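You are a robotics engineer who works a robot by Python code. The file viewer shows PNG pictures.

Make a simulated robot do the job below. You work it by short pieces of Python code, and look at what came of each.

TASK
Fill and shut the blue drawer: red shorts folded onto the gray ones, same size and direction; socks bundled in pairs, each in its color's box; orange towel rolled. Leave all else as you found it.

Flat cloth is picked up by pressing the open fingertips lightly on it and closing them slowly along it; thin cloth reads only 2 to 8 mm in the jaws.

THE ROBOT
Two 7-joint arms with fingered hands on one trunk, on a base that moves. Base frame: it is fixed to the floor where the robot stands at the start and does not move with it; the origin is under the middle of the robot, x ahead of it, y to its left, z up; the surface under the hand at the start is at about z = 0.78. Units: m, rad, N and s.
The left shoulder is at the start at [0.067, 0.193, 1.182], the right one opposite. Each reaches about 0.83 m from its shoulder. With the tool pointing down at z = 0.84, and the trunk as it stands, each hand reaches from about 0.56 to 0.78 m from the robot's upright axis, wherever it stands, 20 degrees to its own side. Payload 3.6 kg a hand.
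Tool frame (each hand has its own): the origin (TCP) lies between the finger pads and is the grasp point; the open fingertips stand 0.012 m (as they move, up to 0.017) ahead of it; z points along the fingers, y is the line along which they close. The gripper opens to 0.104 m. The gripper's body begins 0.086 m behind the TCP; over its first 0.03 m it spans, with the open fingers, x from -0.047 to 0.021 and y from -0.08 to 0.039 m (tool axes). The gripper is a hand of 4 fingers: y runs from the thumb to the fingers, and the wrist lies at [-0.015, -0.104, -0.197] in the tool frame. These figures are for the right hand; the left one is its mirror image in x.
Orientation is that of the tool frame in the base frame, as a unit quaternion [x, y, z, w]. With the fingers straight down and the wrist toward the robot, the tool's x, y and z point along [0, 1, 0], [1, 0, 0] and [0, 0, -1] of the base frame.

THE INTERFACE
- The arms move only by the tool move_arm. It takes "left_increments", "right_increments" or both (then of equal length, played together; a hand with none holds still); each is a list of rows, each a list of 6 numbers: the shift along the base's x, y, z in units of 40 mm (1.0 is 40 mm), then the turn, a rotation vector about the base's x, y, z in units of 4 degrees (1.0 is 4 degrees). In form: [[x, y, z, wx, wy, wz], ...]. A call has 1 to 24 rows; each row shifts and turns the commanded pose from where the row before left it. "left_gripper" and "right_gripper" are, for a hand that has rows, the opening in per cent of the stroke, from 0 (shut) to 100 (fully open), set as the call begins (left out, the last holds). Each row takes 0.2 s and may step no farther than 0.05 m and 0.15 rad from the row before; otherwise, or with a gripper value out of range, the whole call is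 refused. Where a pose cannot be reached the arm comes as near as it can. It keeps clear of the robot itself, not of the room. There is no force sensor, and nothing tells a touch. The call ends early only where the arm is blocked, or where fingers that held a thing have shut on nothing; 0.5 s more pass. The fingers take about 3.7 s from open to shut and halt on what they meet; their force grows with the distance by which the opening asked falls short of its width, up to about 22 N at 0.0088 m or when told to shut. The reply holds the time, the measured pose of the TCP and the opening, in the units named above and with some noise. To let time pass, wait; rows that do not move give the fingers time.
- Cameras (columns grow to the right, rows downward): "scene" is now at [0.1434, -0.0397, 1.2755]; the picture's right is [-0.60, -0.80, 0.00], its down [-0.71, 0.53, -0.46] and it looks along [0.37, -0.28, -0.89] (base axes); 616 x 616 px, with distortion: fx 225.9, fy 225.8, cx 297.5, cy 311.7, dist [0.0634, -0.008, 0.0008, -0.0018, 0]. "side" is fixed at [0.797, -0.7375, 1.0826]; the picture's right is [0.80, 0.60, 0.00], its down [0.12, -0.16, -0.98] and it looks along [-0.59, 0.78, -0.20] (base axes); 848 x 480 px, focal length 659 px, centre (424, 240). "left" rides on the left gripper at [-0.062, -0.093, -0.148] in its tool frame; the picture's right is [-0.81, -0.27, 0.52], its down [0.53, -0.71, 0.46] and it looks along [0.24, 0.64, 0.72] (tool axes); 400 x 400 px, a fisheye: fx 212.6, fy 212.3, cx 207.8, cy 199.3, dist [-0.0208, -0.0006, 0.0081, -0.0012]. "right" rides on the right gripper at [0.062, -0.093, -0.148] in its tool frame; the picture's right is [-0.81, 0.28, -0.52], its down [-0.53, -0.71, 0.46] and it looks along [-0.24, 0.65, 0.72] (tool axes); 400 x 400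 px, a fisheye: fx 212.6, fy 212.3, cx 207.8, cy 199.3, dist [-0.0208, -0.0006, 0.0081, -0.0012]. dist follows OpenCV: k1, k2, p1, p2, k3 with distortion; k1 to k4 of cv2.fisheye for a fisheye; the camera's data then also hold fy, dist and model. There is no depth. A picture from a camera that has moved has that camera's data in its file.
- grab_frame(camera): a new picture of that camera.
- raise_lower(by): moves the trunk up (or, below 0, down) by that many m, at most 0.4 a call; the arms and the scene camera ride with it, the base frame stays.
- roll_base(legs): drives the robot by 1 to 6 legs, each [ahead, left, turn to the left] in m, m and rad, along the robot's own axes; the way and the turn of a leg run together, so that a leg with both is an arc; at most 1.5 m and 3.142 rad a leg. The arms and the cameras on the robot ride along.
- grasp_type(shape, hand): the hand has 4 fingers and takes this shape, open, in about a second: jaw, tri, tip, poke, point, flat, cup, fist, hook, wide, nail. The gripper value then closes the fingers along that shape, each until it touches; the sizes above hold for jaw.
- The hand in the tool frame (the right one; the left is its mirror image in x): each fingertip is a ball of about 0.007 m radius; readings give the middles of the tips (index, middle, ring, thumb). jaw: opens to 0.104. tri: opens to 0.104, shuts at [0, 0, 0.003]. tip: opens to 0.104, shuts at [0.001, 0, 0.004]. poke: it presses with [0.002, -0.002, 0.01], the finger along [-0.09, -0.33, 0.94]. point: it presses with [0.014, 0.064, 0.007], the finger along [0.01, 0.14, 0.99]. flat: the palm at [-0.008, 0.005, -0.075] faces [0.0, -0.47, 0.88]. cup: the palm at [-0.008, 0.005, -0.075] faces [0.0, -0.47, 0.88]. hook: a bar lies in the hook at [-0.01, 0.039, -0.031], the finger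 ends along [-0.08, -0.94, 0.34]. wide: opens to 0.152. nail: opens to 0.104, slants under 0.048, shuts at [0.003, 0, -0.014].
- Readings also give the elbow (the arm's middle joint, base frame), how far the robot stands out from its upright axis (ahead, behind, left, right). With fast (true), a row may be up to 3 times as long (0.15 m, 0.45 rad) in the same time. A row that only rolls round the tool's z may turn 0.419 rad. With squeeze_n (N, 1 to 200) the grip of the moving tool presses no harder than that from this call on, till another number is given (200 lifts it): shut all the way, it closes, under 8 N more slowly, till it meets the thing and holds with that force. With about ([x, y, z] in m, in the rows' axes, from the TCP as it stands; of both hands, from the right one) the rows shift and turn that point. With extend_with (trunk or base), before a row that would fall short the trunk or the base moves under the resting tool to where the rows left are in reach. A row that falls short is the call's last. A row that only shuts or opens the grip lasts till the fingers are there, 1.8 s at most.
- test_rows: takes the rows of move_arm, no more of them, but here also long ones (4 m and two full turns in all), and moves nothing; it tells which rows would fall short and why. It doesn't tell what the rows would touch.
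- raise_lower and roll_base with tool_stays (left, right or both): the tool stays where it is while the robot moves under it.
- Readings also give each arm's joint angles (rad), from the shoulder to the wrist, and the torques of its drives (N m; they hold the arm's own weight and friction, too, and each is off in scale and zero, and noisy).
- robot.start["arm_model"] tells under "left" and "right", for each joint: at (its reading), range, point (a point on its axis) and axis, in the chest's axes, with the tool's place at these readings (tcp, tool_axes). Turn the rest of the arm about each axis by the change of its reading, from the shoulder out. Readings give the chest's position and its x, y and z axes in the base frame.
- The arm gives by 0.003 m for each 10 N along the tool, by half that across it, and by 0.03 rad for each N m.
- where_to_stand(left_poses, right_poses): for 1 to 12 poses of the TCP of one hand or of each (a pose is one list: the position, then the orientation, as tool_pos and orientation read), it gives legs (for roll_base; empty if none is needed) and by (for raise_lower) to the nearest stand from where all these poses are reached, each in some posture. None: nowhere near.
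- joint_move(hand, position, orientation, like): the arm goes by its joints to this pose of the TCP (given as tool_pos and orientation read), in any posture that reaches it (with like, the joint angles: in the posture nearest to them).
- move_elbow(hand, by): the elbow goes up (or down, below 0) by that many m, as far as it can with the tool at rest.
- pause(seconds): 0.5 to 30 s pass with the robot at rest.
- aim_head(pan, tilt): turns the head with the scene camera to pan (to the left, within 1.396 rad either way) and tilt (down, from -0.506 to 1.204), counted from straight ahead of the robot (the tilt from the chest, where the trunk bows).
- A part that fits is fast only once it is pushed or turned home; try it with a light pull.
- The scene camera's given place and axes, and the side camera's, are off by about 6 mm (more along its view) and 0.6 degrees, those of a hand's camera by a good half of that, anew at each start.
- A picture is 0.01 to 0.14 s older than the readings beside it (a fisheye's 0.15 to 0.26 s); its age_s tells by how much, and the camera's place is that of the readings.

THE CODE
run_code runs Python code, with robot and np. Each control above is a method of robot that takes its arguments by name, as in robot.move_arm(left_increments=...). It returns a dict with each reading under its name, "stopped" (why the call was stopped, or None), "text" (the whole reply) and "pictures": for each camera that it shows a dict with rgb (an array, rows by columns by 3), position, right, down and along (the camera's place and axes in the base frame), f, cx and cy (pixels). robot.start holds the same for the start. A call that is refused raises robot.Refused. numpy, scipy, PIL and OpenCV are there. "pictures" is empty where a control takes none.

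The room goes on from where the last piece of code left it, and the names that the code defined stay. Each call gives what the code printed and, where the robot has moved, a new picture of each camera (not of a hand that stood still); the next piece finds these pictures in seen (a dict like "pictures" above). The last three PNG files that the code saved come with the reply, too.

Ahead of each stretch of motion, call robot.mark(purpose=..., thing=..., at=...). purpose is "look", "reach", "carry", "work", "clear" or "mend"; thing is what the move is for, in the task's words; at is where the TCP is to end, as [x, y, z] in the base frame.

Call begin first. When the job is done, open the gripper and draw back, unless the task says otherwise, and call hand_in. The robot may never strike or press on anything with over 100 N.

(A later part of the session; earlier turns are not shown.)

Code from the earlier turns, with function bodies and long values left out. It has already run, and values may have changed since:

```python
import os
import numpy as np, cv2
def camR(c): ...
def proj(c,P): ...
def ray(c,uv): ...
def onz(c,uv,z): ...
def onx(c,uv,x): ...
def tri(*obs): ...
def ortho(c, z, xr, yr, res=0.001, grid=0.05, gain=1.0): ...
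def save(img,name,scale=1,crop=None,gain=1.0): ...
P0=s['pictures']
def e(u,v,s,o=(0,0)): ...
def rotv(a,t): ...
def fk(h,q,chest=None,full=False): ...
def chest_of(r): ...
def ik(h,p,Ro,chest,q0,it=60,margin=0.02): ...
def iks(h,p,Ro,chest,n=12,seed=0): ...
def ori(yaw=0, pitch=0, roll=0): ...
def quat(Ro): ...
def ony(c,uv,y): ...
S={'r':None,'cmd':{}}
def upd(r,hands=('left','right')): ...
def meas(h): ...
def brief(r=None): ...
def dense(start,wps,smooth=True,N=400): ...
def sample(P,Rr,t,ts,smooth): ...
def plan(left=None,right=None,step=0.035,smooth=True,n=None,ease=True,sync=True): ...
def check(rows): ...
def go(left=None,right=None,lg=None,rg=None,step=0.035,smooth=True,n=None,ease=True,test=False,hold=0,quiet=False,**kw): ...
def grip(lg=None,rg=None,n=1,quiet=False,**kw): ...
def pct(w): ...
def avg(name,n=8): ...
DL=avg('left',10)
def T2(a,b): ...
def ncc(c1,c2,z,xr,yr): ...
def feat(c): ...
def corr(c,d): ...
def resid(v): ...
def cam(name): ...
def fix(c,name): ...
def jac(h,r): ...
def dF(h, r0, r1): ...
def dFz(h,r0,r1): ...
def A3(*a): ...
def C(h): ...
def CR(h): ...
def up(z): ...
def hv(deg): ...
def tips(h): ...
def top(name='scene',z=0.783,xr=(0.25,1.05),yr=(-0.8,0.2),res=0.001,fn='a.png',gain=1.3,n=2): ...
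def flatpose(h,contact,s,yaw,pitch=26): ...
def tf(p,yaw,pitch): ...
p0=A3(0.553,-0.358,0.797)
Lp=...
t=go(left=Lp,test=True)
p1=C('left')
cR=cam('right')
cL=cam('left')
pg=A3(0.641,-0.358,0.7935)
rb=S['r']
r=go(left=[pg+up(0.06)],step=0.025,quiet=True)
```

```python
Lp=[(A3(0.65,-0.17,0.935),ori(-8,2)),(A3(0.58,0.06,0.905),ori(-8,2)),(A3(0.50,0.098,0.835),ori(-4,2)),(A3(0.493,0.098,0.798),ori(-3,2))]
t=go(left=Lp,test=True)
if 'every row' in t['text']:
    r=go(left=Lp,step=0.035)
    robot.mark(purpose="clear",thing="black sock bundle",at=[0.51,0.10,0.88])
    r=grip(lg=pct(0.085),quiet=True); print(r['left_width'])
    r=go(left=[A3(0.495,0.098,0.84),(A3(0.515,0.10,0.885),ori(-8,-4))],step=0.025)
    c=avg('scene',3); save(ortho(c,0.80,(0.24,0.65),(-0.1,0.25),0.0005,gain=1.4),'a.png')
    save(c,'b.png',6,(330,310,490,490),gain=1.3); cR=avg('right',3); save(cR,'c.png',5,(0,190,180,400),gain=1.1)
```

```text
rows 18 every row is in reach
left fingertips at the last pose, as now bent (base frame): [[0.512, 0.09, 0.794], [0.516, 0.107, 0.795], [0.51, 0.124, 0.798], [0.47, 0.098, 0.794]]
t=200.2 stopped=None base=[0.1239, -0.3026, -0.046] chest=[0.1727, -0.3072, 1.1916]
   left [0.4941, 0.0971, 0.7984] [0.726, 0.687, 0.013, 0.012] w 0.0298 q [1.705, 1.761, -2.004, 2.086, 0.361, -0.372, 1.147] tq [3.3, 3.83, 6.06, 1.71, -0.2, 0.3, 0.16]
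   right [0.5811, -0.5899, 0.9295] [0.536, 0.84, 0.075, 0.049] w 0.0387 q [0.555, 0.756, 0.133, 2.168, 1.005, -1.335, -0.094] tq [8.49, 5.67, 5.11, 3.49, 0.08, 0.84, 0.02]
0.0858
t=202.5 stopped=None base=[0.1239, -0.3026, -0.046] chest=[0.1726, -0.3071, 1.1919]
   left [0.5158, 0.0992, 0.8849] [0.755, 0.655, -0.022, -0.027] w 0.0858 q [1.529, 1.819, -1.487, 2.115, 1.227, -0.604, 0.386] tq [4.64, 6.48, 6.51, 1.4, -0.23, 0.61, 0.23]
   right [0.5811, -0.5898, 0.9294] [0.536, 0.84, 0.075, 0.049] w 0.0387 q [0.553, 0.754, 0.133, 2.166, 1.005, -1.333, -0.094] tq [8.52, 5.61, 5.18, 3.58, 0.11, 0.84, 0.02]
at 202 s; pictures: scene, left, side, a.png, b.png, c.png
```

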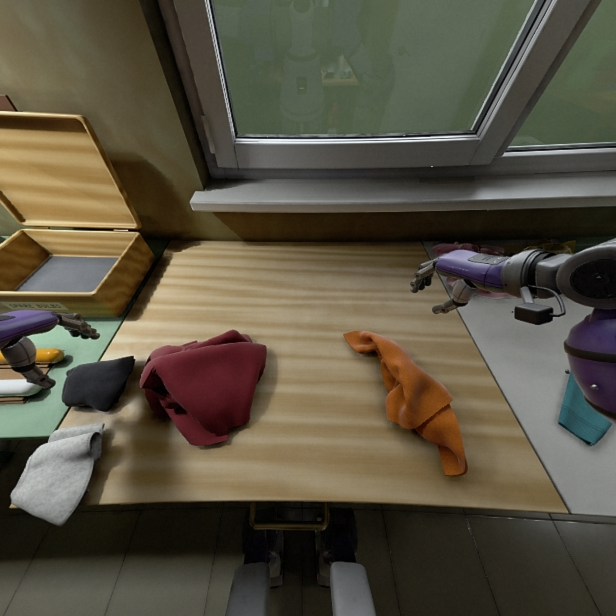

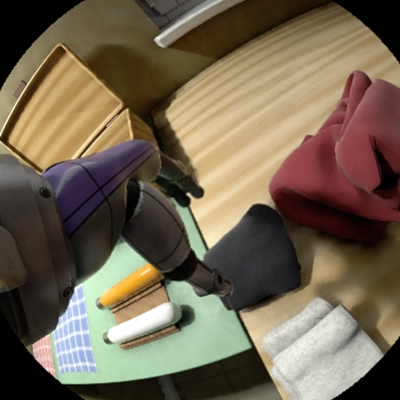

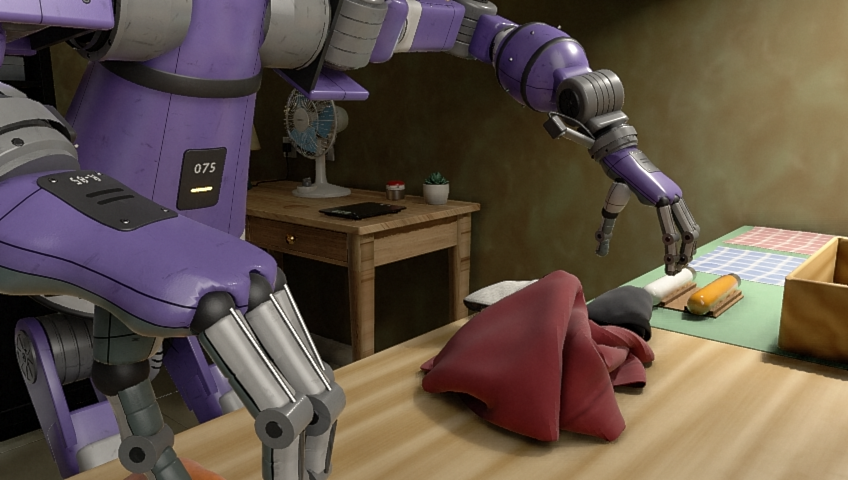

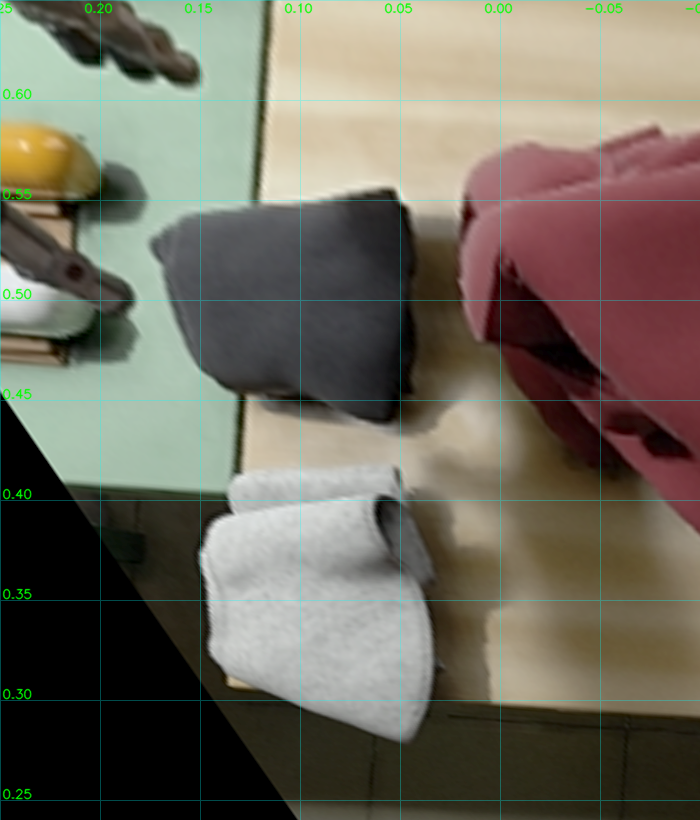

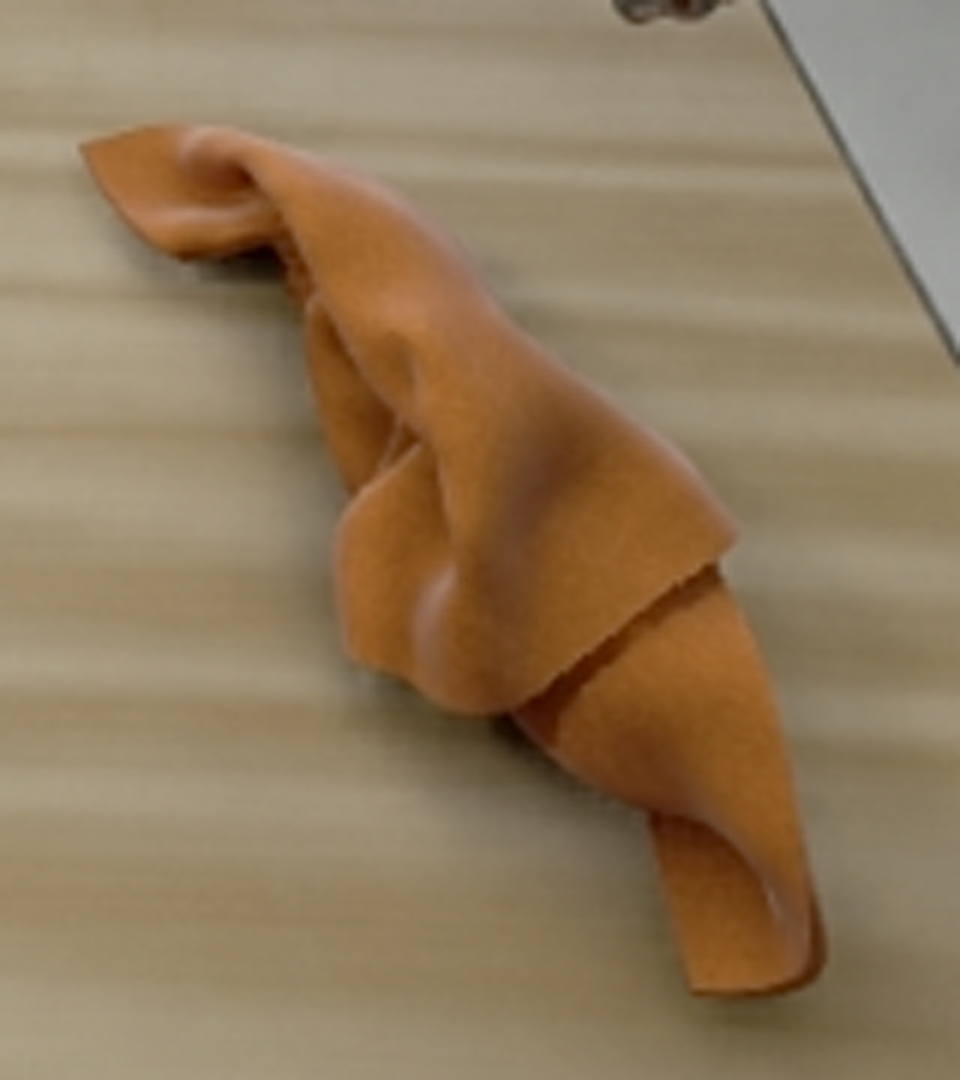

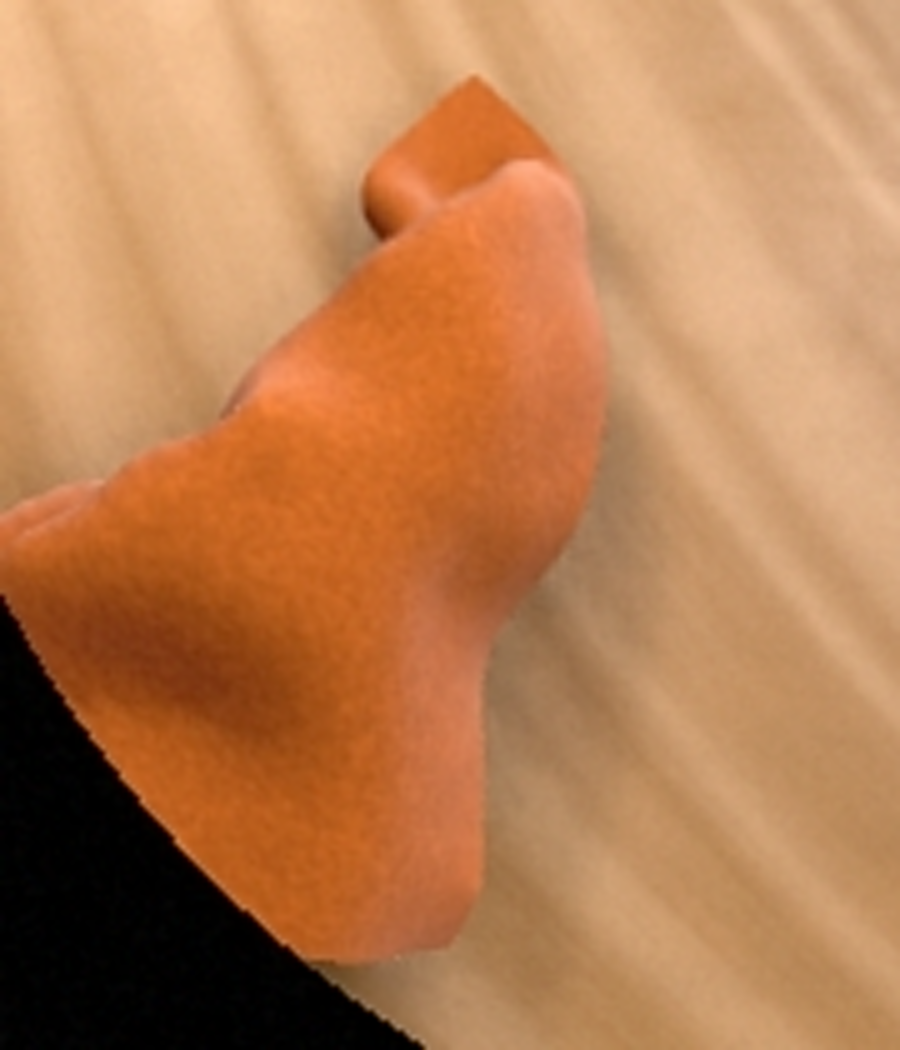

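```python
T0=c; TR0=cR
robot.mark(purpose="reach",thing="orange towel",at=[0.58,-0.455,0.793])
r=robot.roll_base(legs=[[-0.11,-0.04,0.0]]); upd(r); brief(r)
T1=avg('scene',3); TR1=avg('right',3); TL1=avg('left',3)
save(T1,'a.png',7,(310,280,450,440),gain=1.3); save(TR1,'b.png',5,(0,140,200,360),gain=1.1); save(TL1,'c.png',3,gain=1.2)
```

```text
t=204.2 stopped=None base=[0.0081, -0.3386, -0.049] chest=[0.0605, -0.3416, 1.1919]
   left [0.4041, 0.0646, 0.885] [0.755, 0.655, -0.022, -0.026] w 0.0858 q [1.531, 1.819, -1.489, 2.115, 1.227, -0.604, 0.387] tq [4.27, 5.93, 6.87, 0.93, -0.14, 0.49, 0.19]
   right [0.4689, -0.6244, 0.9292] [0.536, 0.84, 0.073, 0.047] w 0.0387 q [0.555, 0.756, 0.131, 2.164, 1.005, -1.337, -0.094] tq [8.57, 5.83, 5.11, 3.6, 0.09, 0.83, 0.02]
at 204 s; pictures: scene, right, left, side, a.png, b.png, c.png
```

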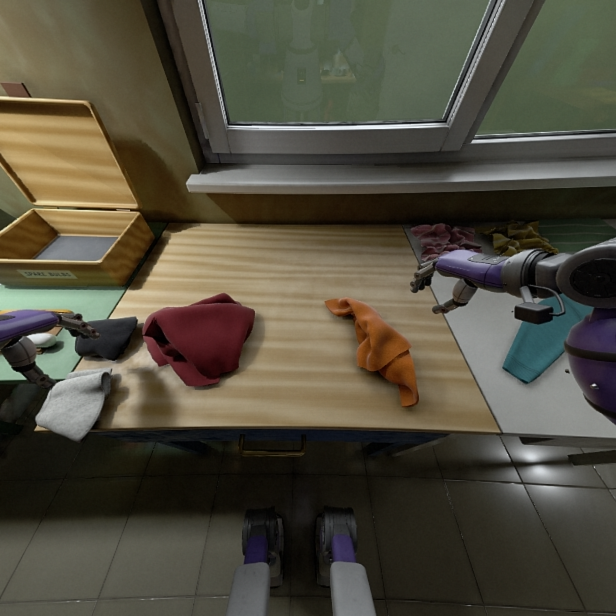

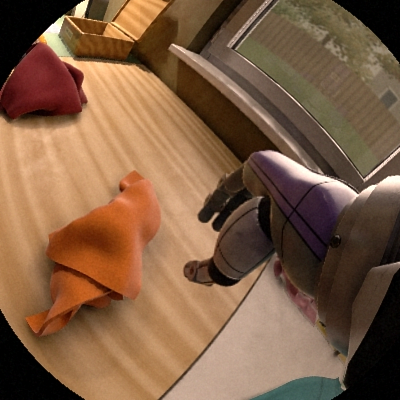

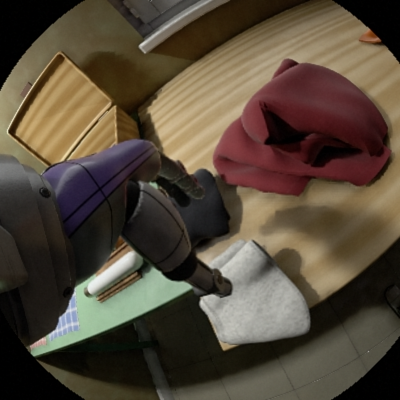

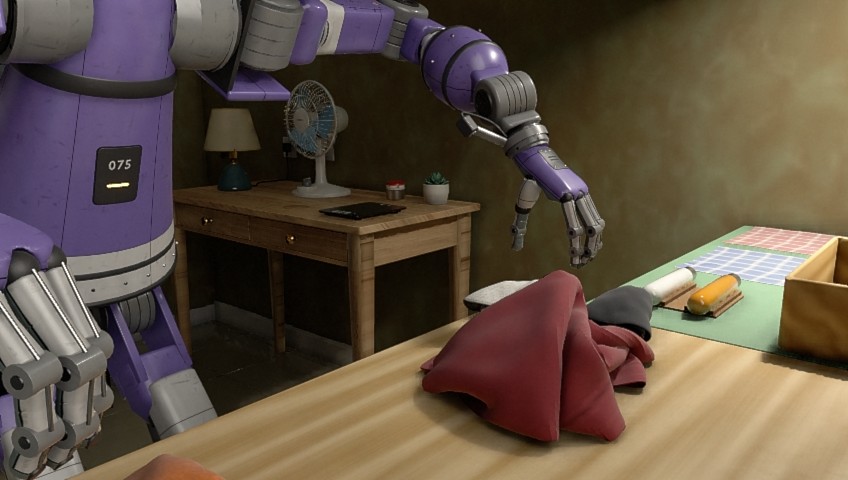

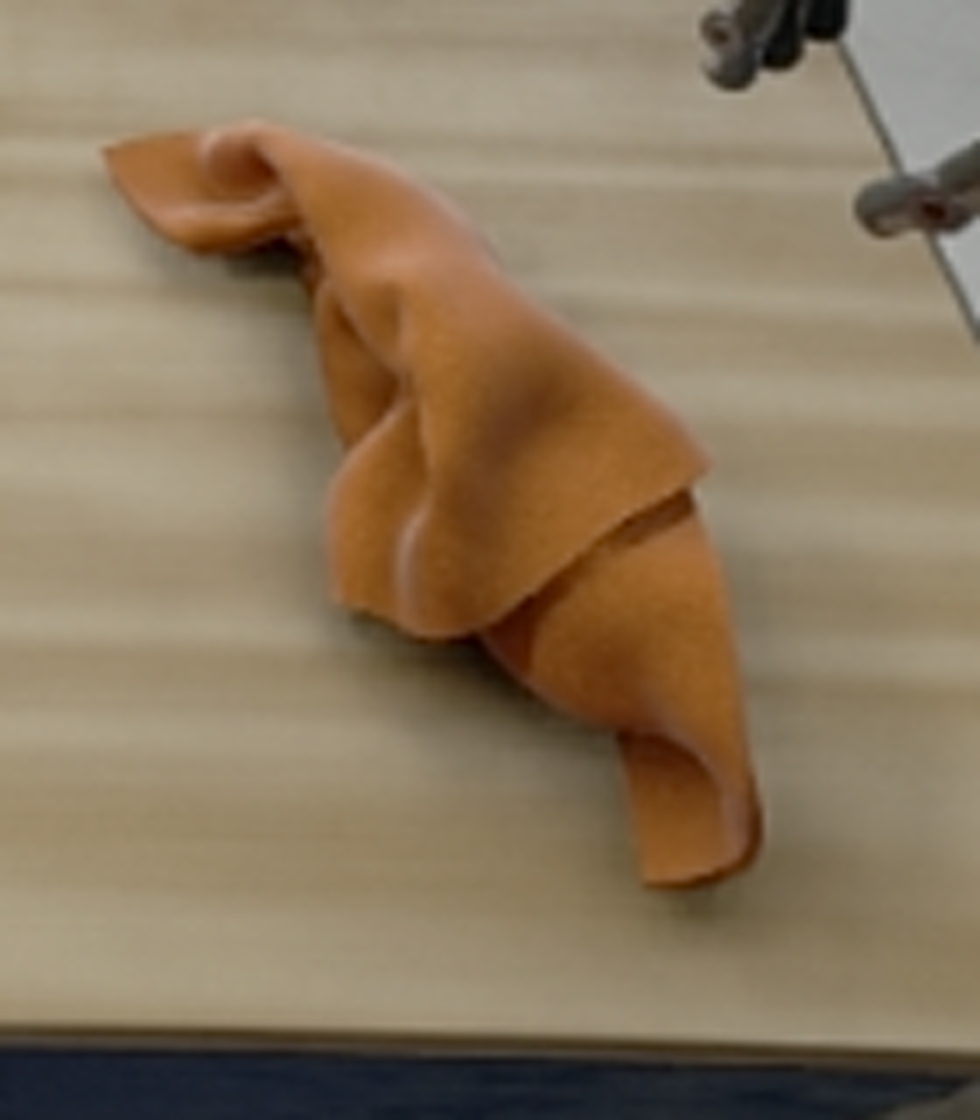

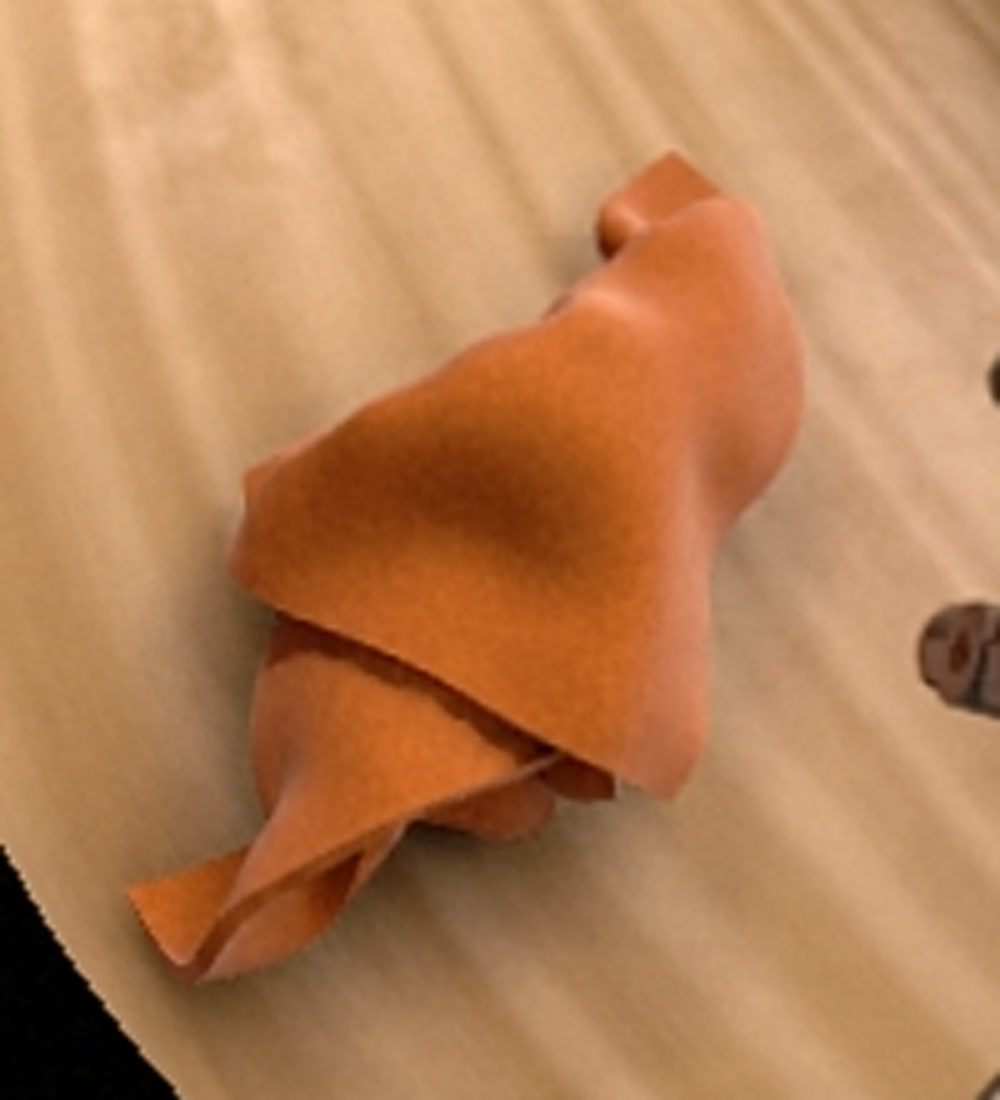

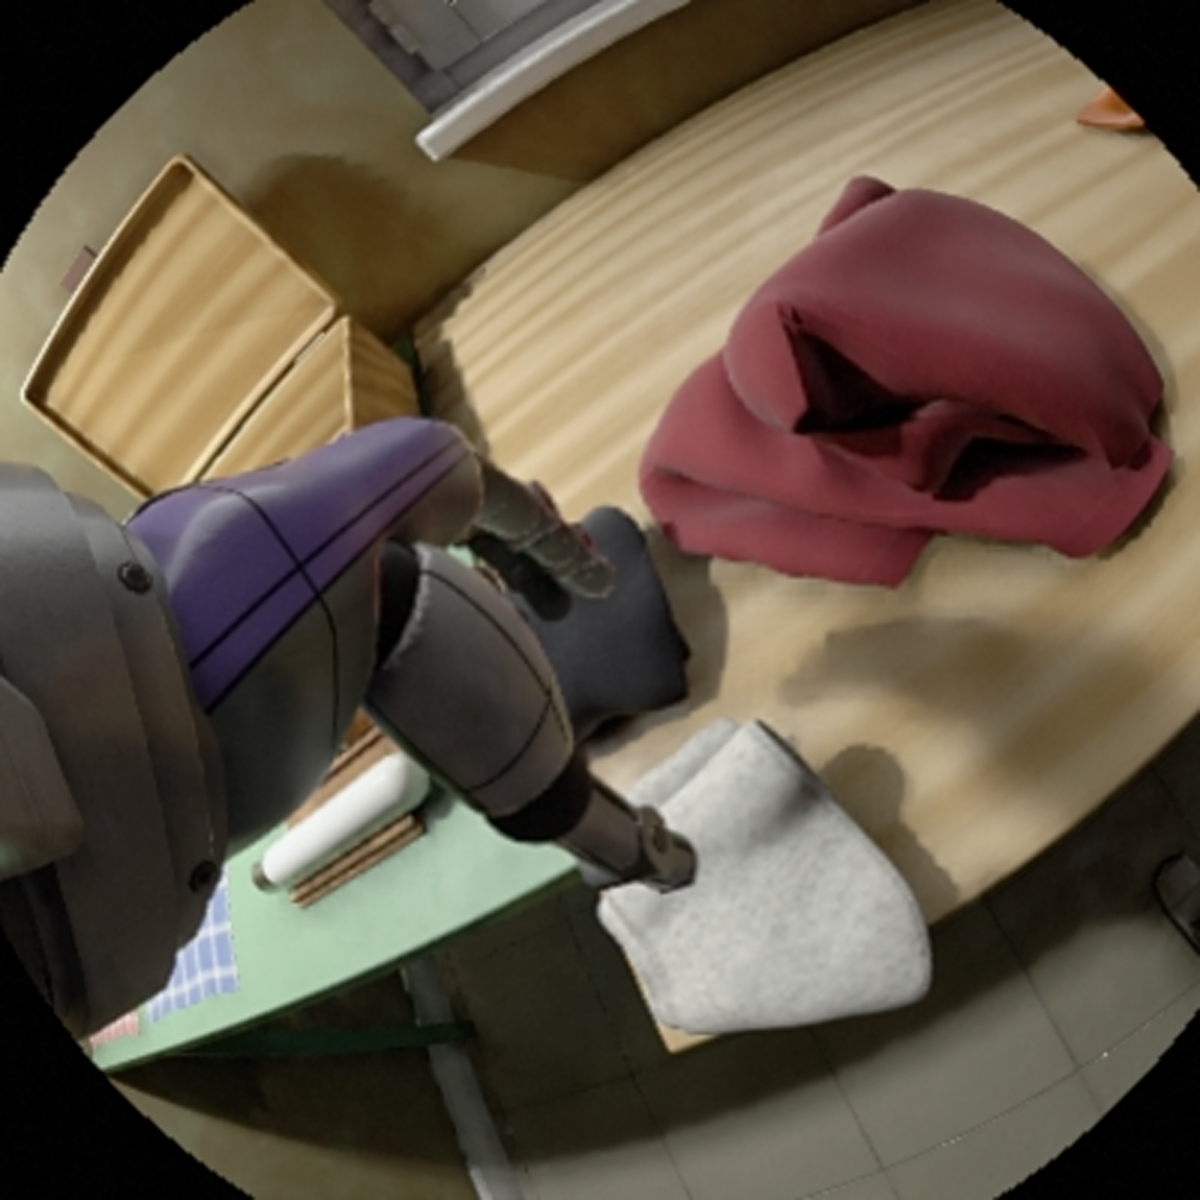

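```python
oT1=(310,280); oT0=(330,310); oR=(0,140)
print('C1',tri((T1,e(103,150,7,oT1)),(T0,e(80,147,6,oT0)),(TR1,e(672,150,5,oR))))
print('Ca',tri((T1,e(336,598,7,oT1)),(T0,e(350,660,6,oT0)),(TR1,e(245,470,5,oR))))
print('lobe',tri((T1,e(440,637,7,oT1)),(T0,e(465,712,6,oT0)),(TR1,e(230,572,5,oR))))
print('Cb',tri((T1,e(712,468,7,oT1)),(T0,e(738,540,6,oT0)),(TR1,e(680,798,5,oR))))
print('C2',tri((T1,e(645,885,7,oT1)),(T0,e(692,993,6,oT0)),(TR1,e(126,888,5,oR))))
print(sorted(os.listdir('pics'))[-12:], len(os.listdir('pics')))
save(P0['scene'],'a.png',8,(310,175,440,260),gain=1.4); save(DL,'b.png',10,(230,15,335,65),gain=1.4); save(P0['right'],'c.png',7,(170,185,270,345),gain=1.1)
```

```text
C1 (array([ 0.5909, -0.4436,  0.7867]), [0.0003, 0.0003, 0.0001])
Ca (array([ 0.3871, -0.493 ,  0.7982]), [0.001, 0.0009, 0.0003])
lobe (array([ 0.3685, -0.5196,  0.8089]), [0.0008, 0.0001, 0.0007])
Cb (array([ 0.4216, -0.6253,  0.8122]), [0.0024, 0.0067, 0.0066])
C2 (array([ 0.2997, -0.5655,  0.7903]), [0.0005, 0.0004, 0.0009])
['327_left.json', '327_left.png', '328_left.json', '328_left.png', '329_left.json', '329_left.png', '329_right.json', '329_right.png', '329_scene.json', '329_scene.png', '329_side.json', '329_side.png'] 700
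at 204 s; pictures: a.png, b.png, c.png
```

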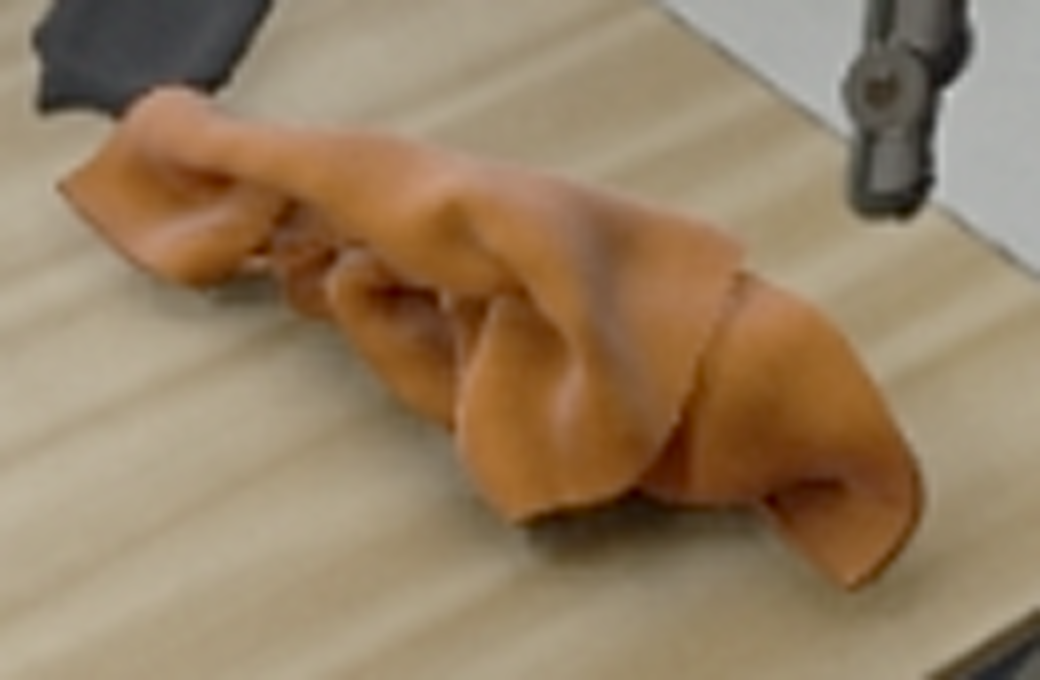

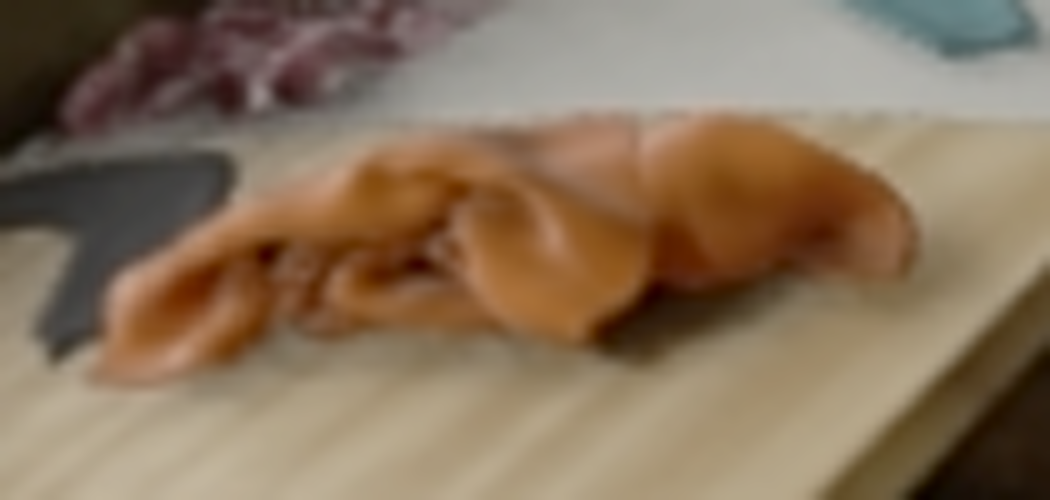

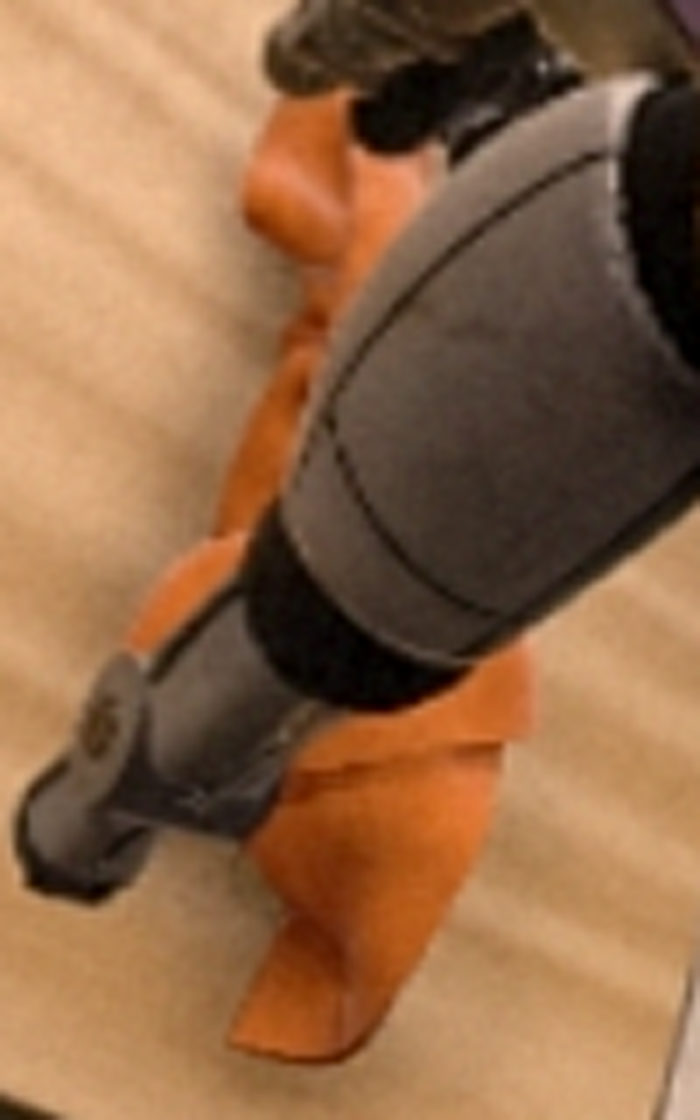

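```python
p0=A3(0.576,-0.461,0.791)
Lp=[(A3(0.46,0.03,0.955),ori(-15,0)),(A3(0.55,-0.2,0.955),ori(-45,2)),(p0+A3(0,0.015,0.07),ori(-72,2)),(p0+up(0.018),ori(-75,2))]
t=go(left=Lp,test=True)
if 'every row' in t['text']:
    r=go(left=Lp,lg=pct(0.038),squeeze_n=15,step=0.04); rb=r
    save(cam('left'),'a.png',2.5,gain=1.2); save(cam('right'),'b.png',6,(50,100,210,240),gain=1.1)
```

```text
rows 19 every row is in reach
left fingertips at the last pose, as now bent (base frame): [[0.583, -0.511, 0.806], [0.599, -0.506, 0.807], [0.616, -0.502, 0.811], [0.563, -0.413, 0.804]]
t=208.0 stopped=None base=[0.0078, -0.3387, -0.049] chest=[0.0599, -0.3417, 1.1913]
   left [0.575, -0.4609, 0.8091] [0.991, 0.131, 0.004, 0.015] w 0.0384 q [1.593, 0.182, -1.395, 1.086, 1.447, -0.822, -0.504] tq [16.91, -1.1, 6.01, 3.54, 0.11, 0.57, 0.22]
   right [0.4682, -0.6245, 0.9296] [0.536, 0.84, 0.073, 0.048] w 0.0387 q [0.559, 0.757, 0.131, 2.166, 1.007, -1.339, -0.093] tq [8.18, 5.48, 5.14, 3.52, 0.06, 0.9, -0.02]
at 208 s; pictures: scene, left, side, a.png, b.png
```

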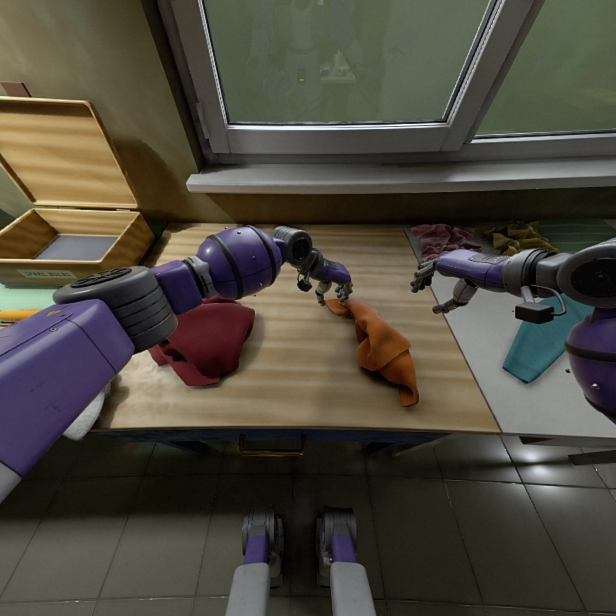

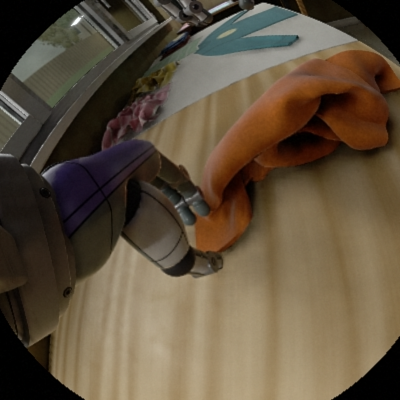

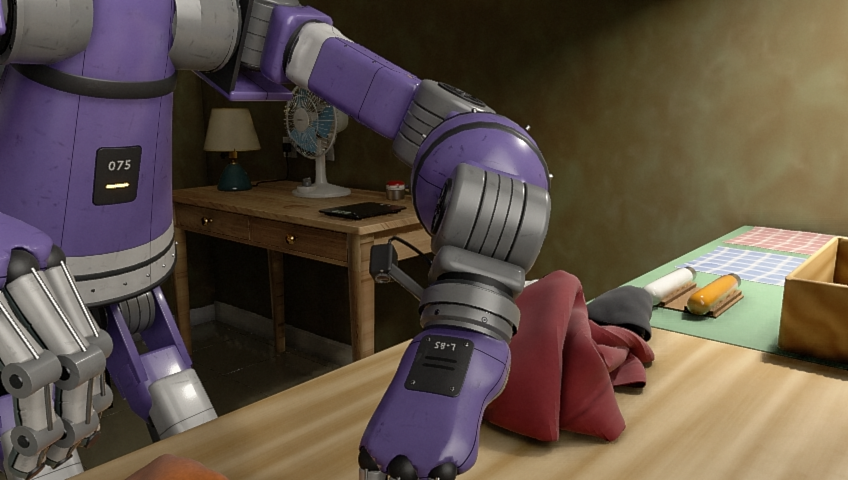

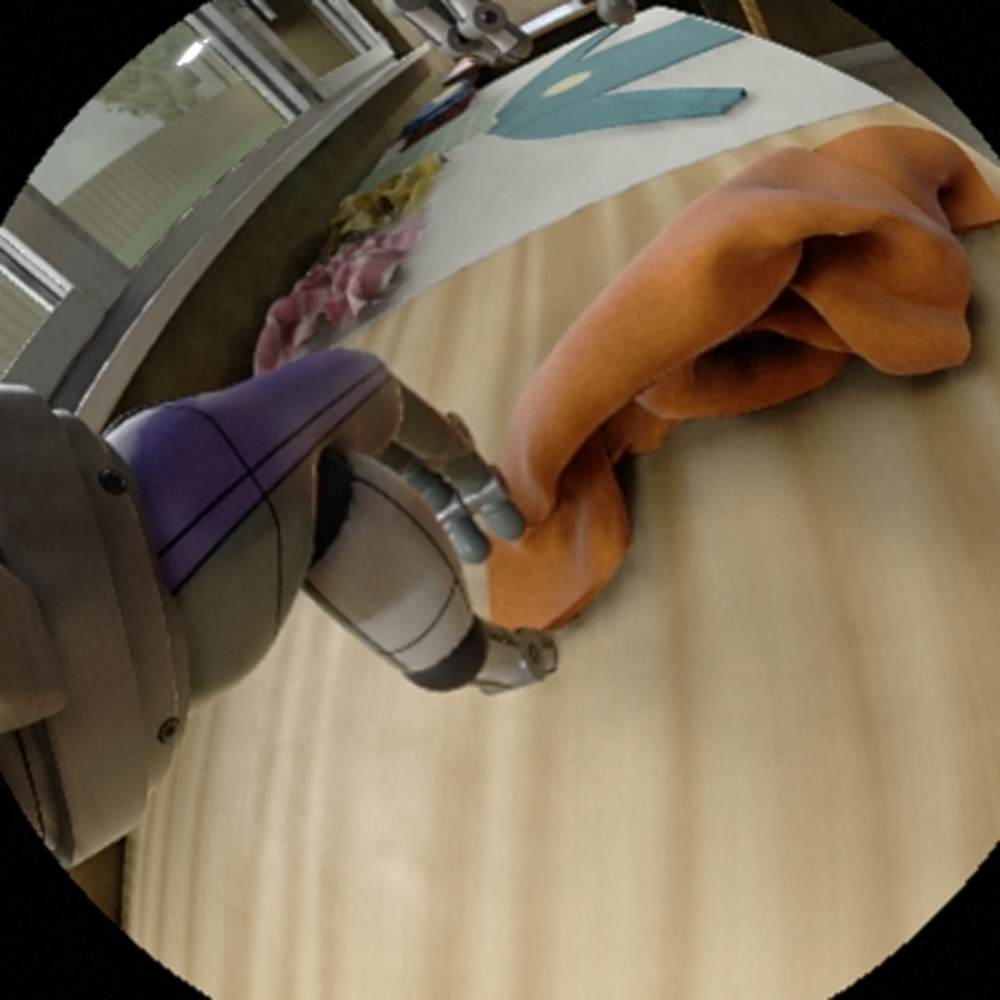

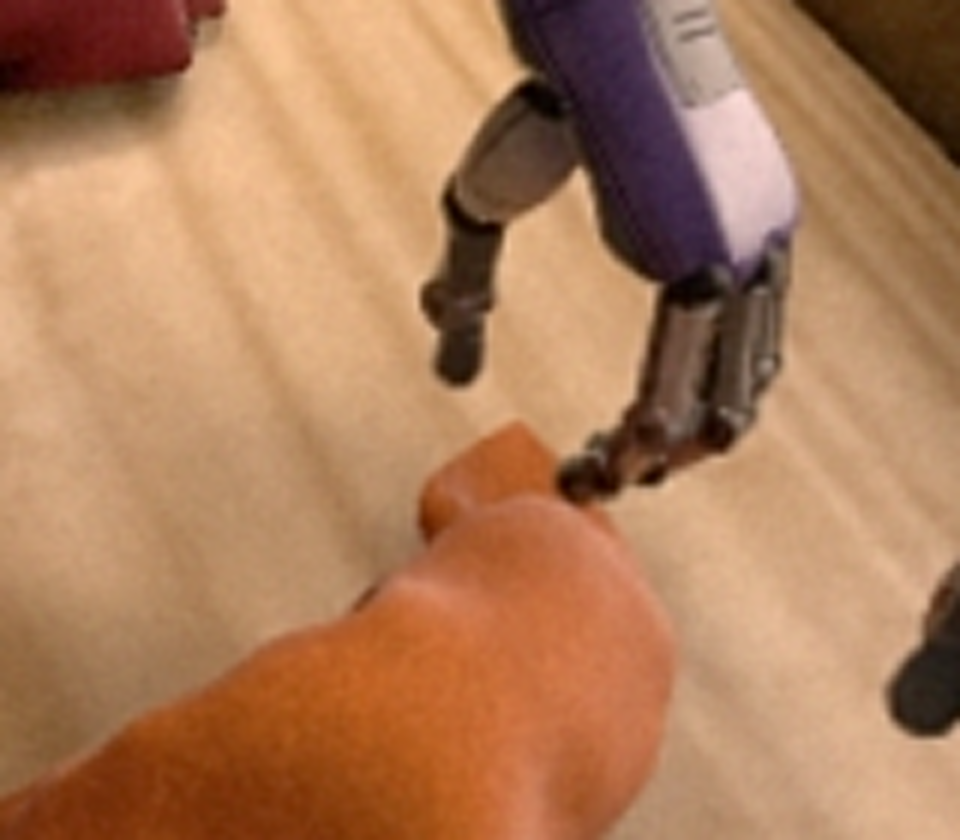

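```python
r=go(left=[A3(0.573,-0.460,0.7905)],n=2,quiet=True); print(dFz('left',rb,r),meas('left')[0])
r=grip(lg=0,quiet=True); print(r['left_width'],r['left_fingertips'])
save(cam('left'),'a.png',2.5,gain=1.2)
robot.mark(purpose="work",thing="orange towel",at=[0.54,-0.38,1.25])
Lp=[(A3(0.565,-0.455,0.87),ori(-72,5)),(A3(0.55,-0.42,1.05),ori(-62,22)),(A3(0.54,-0.39,1.25),ori(-55,45))]
t=go(left=Lp,test=True)
if 'every row' in t['text']:
    r=go(left=Lp,step=0.03)
    save(cam('scene'),'b.png',2,gain=1.3); save(cam('right'),'c.png',2.5,gain=1.2)
```

```text
off left [-0.0002 -0.0012  0.0039]
8.3 [ 0.5728 -0.4612  0.7944]
0.0 [[-0.0058, 0.0061, 0.0027], [0.0125, 0.0039, 0.0036], [0.0281, 0.0007, -0.0001], [-0.0001, -0.0078, 0.0031]]
rows 14 every row is in reach
left fingertips at the last pose, as now bent (base frame): [[0.539, -0.399, 1.252], [0.553, -0.388, 1.25], [0.563, -0.374, 1.25], [0.538, -0.387, 1.242]]
t=215.4 stopped=None base=[0.0078, -0.3387, -0.049] chest=[0.0597, -0.3417, 1.1929]
   left [0.5396, -0.3907, 1.2494] [0.882, 0.276, 0.116, 0.365] w 0.0 q [1.89, 0.717, -0.929, 2.011, 1.148, -0.77, 0.473] tq [13.86, 0.02, 7.36, 0.66, -0.48, 0.93, 0.25]
   right [0.4683, -0.6245, 0.9293] [0.536, 0.84, 0.073, 0.047] w 0.0387 q [0.553, 0.754, 0.129, 2.164, 1.004, -1.335, -0.096] tq [8.81, 5.64, 5.1, 3.29, 0.09, 0.78, 0.01]
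at 216 s; pictures: scene, left, side, a.png, b.png, c.png
```

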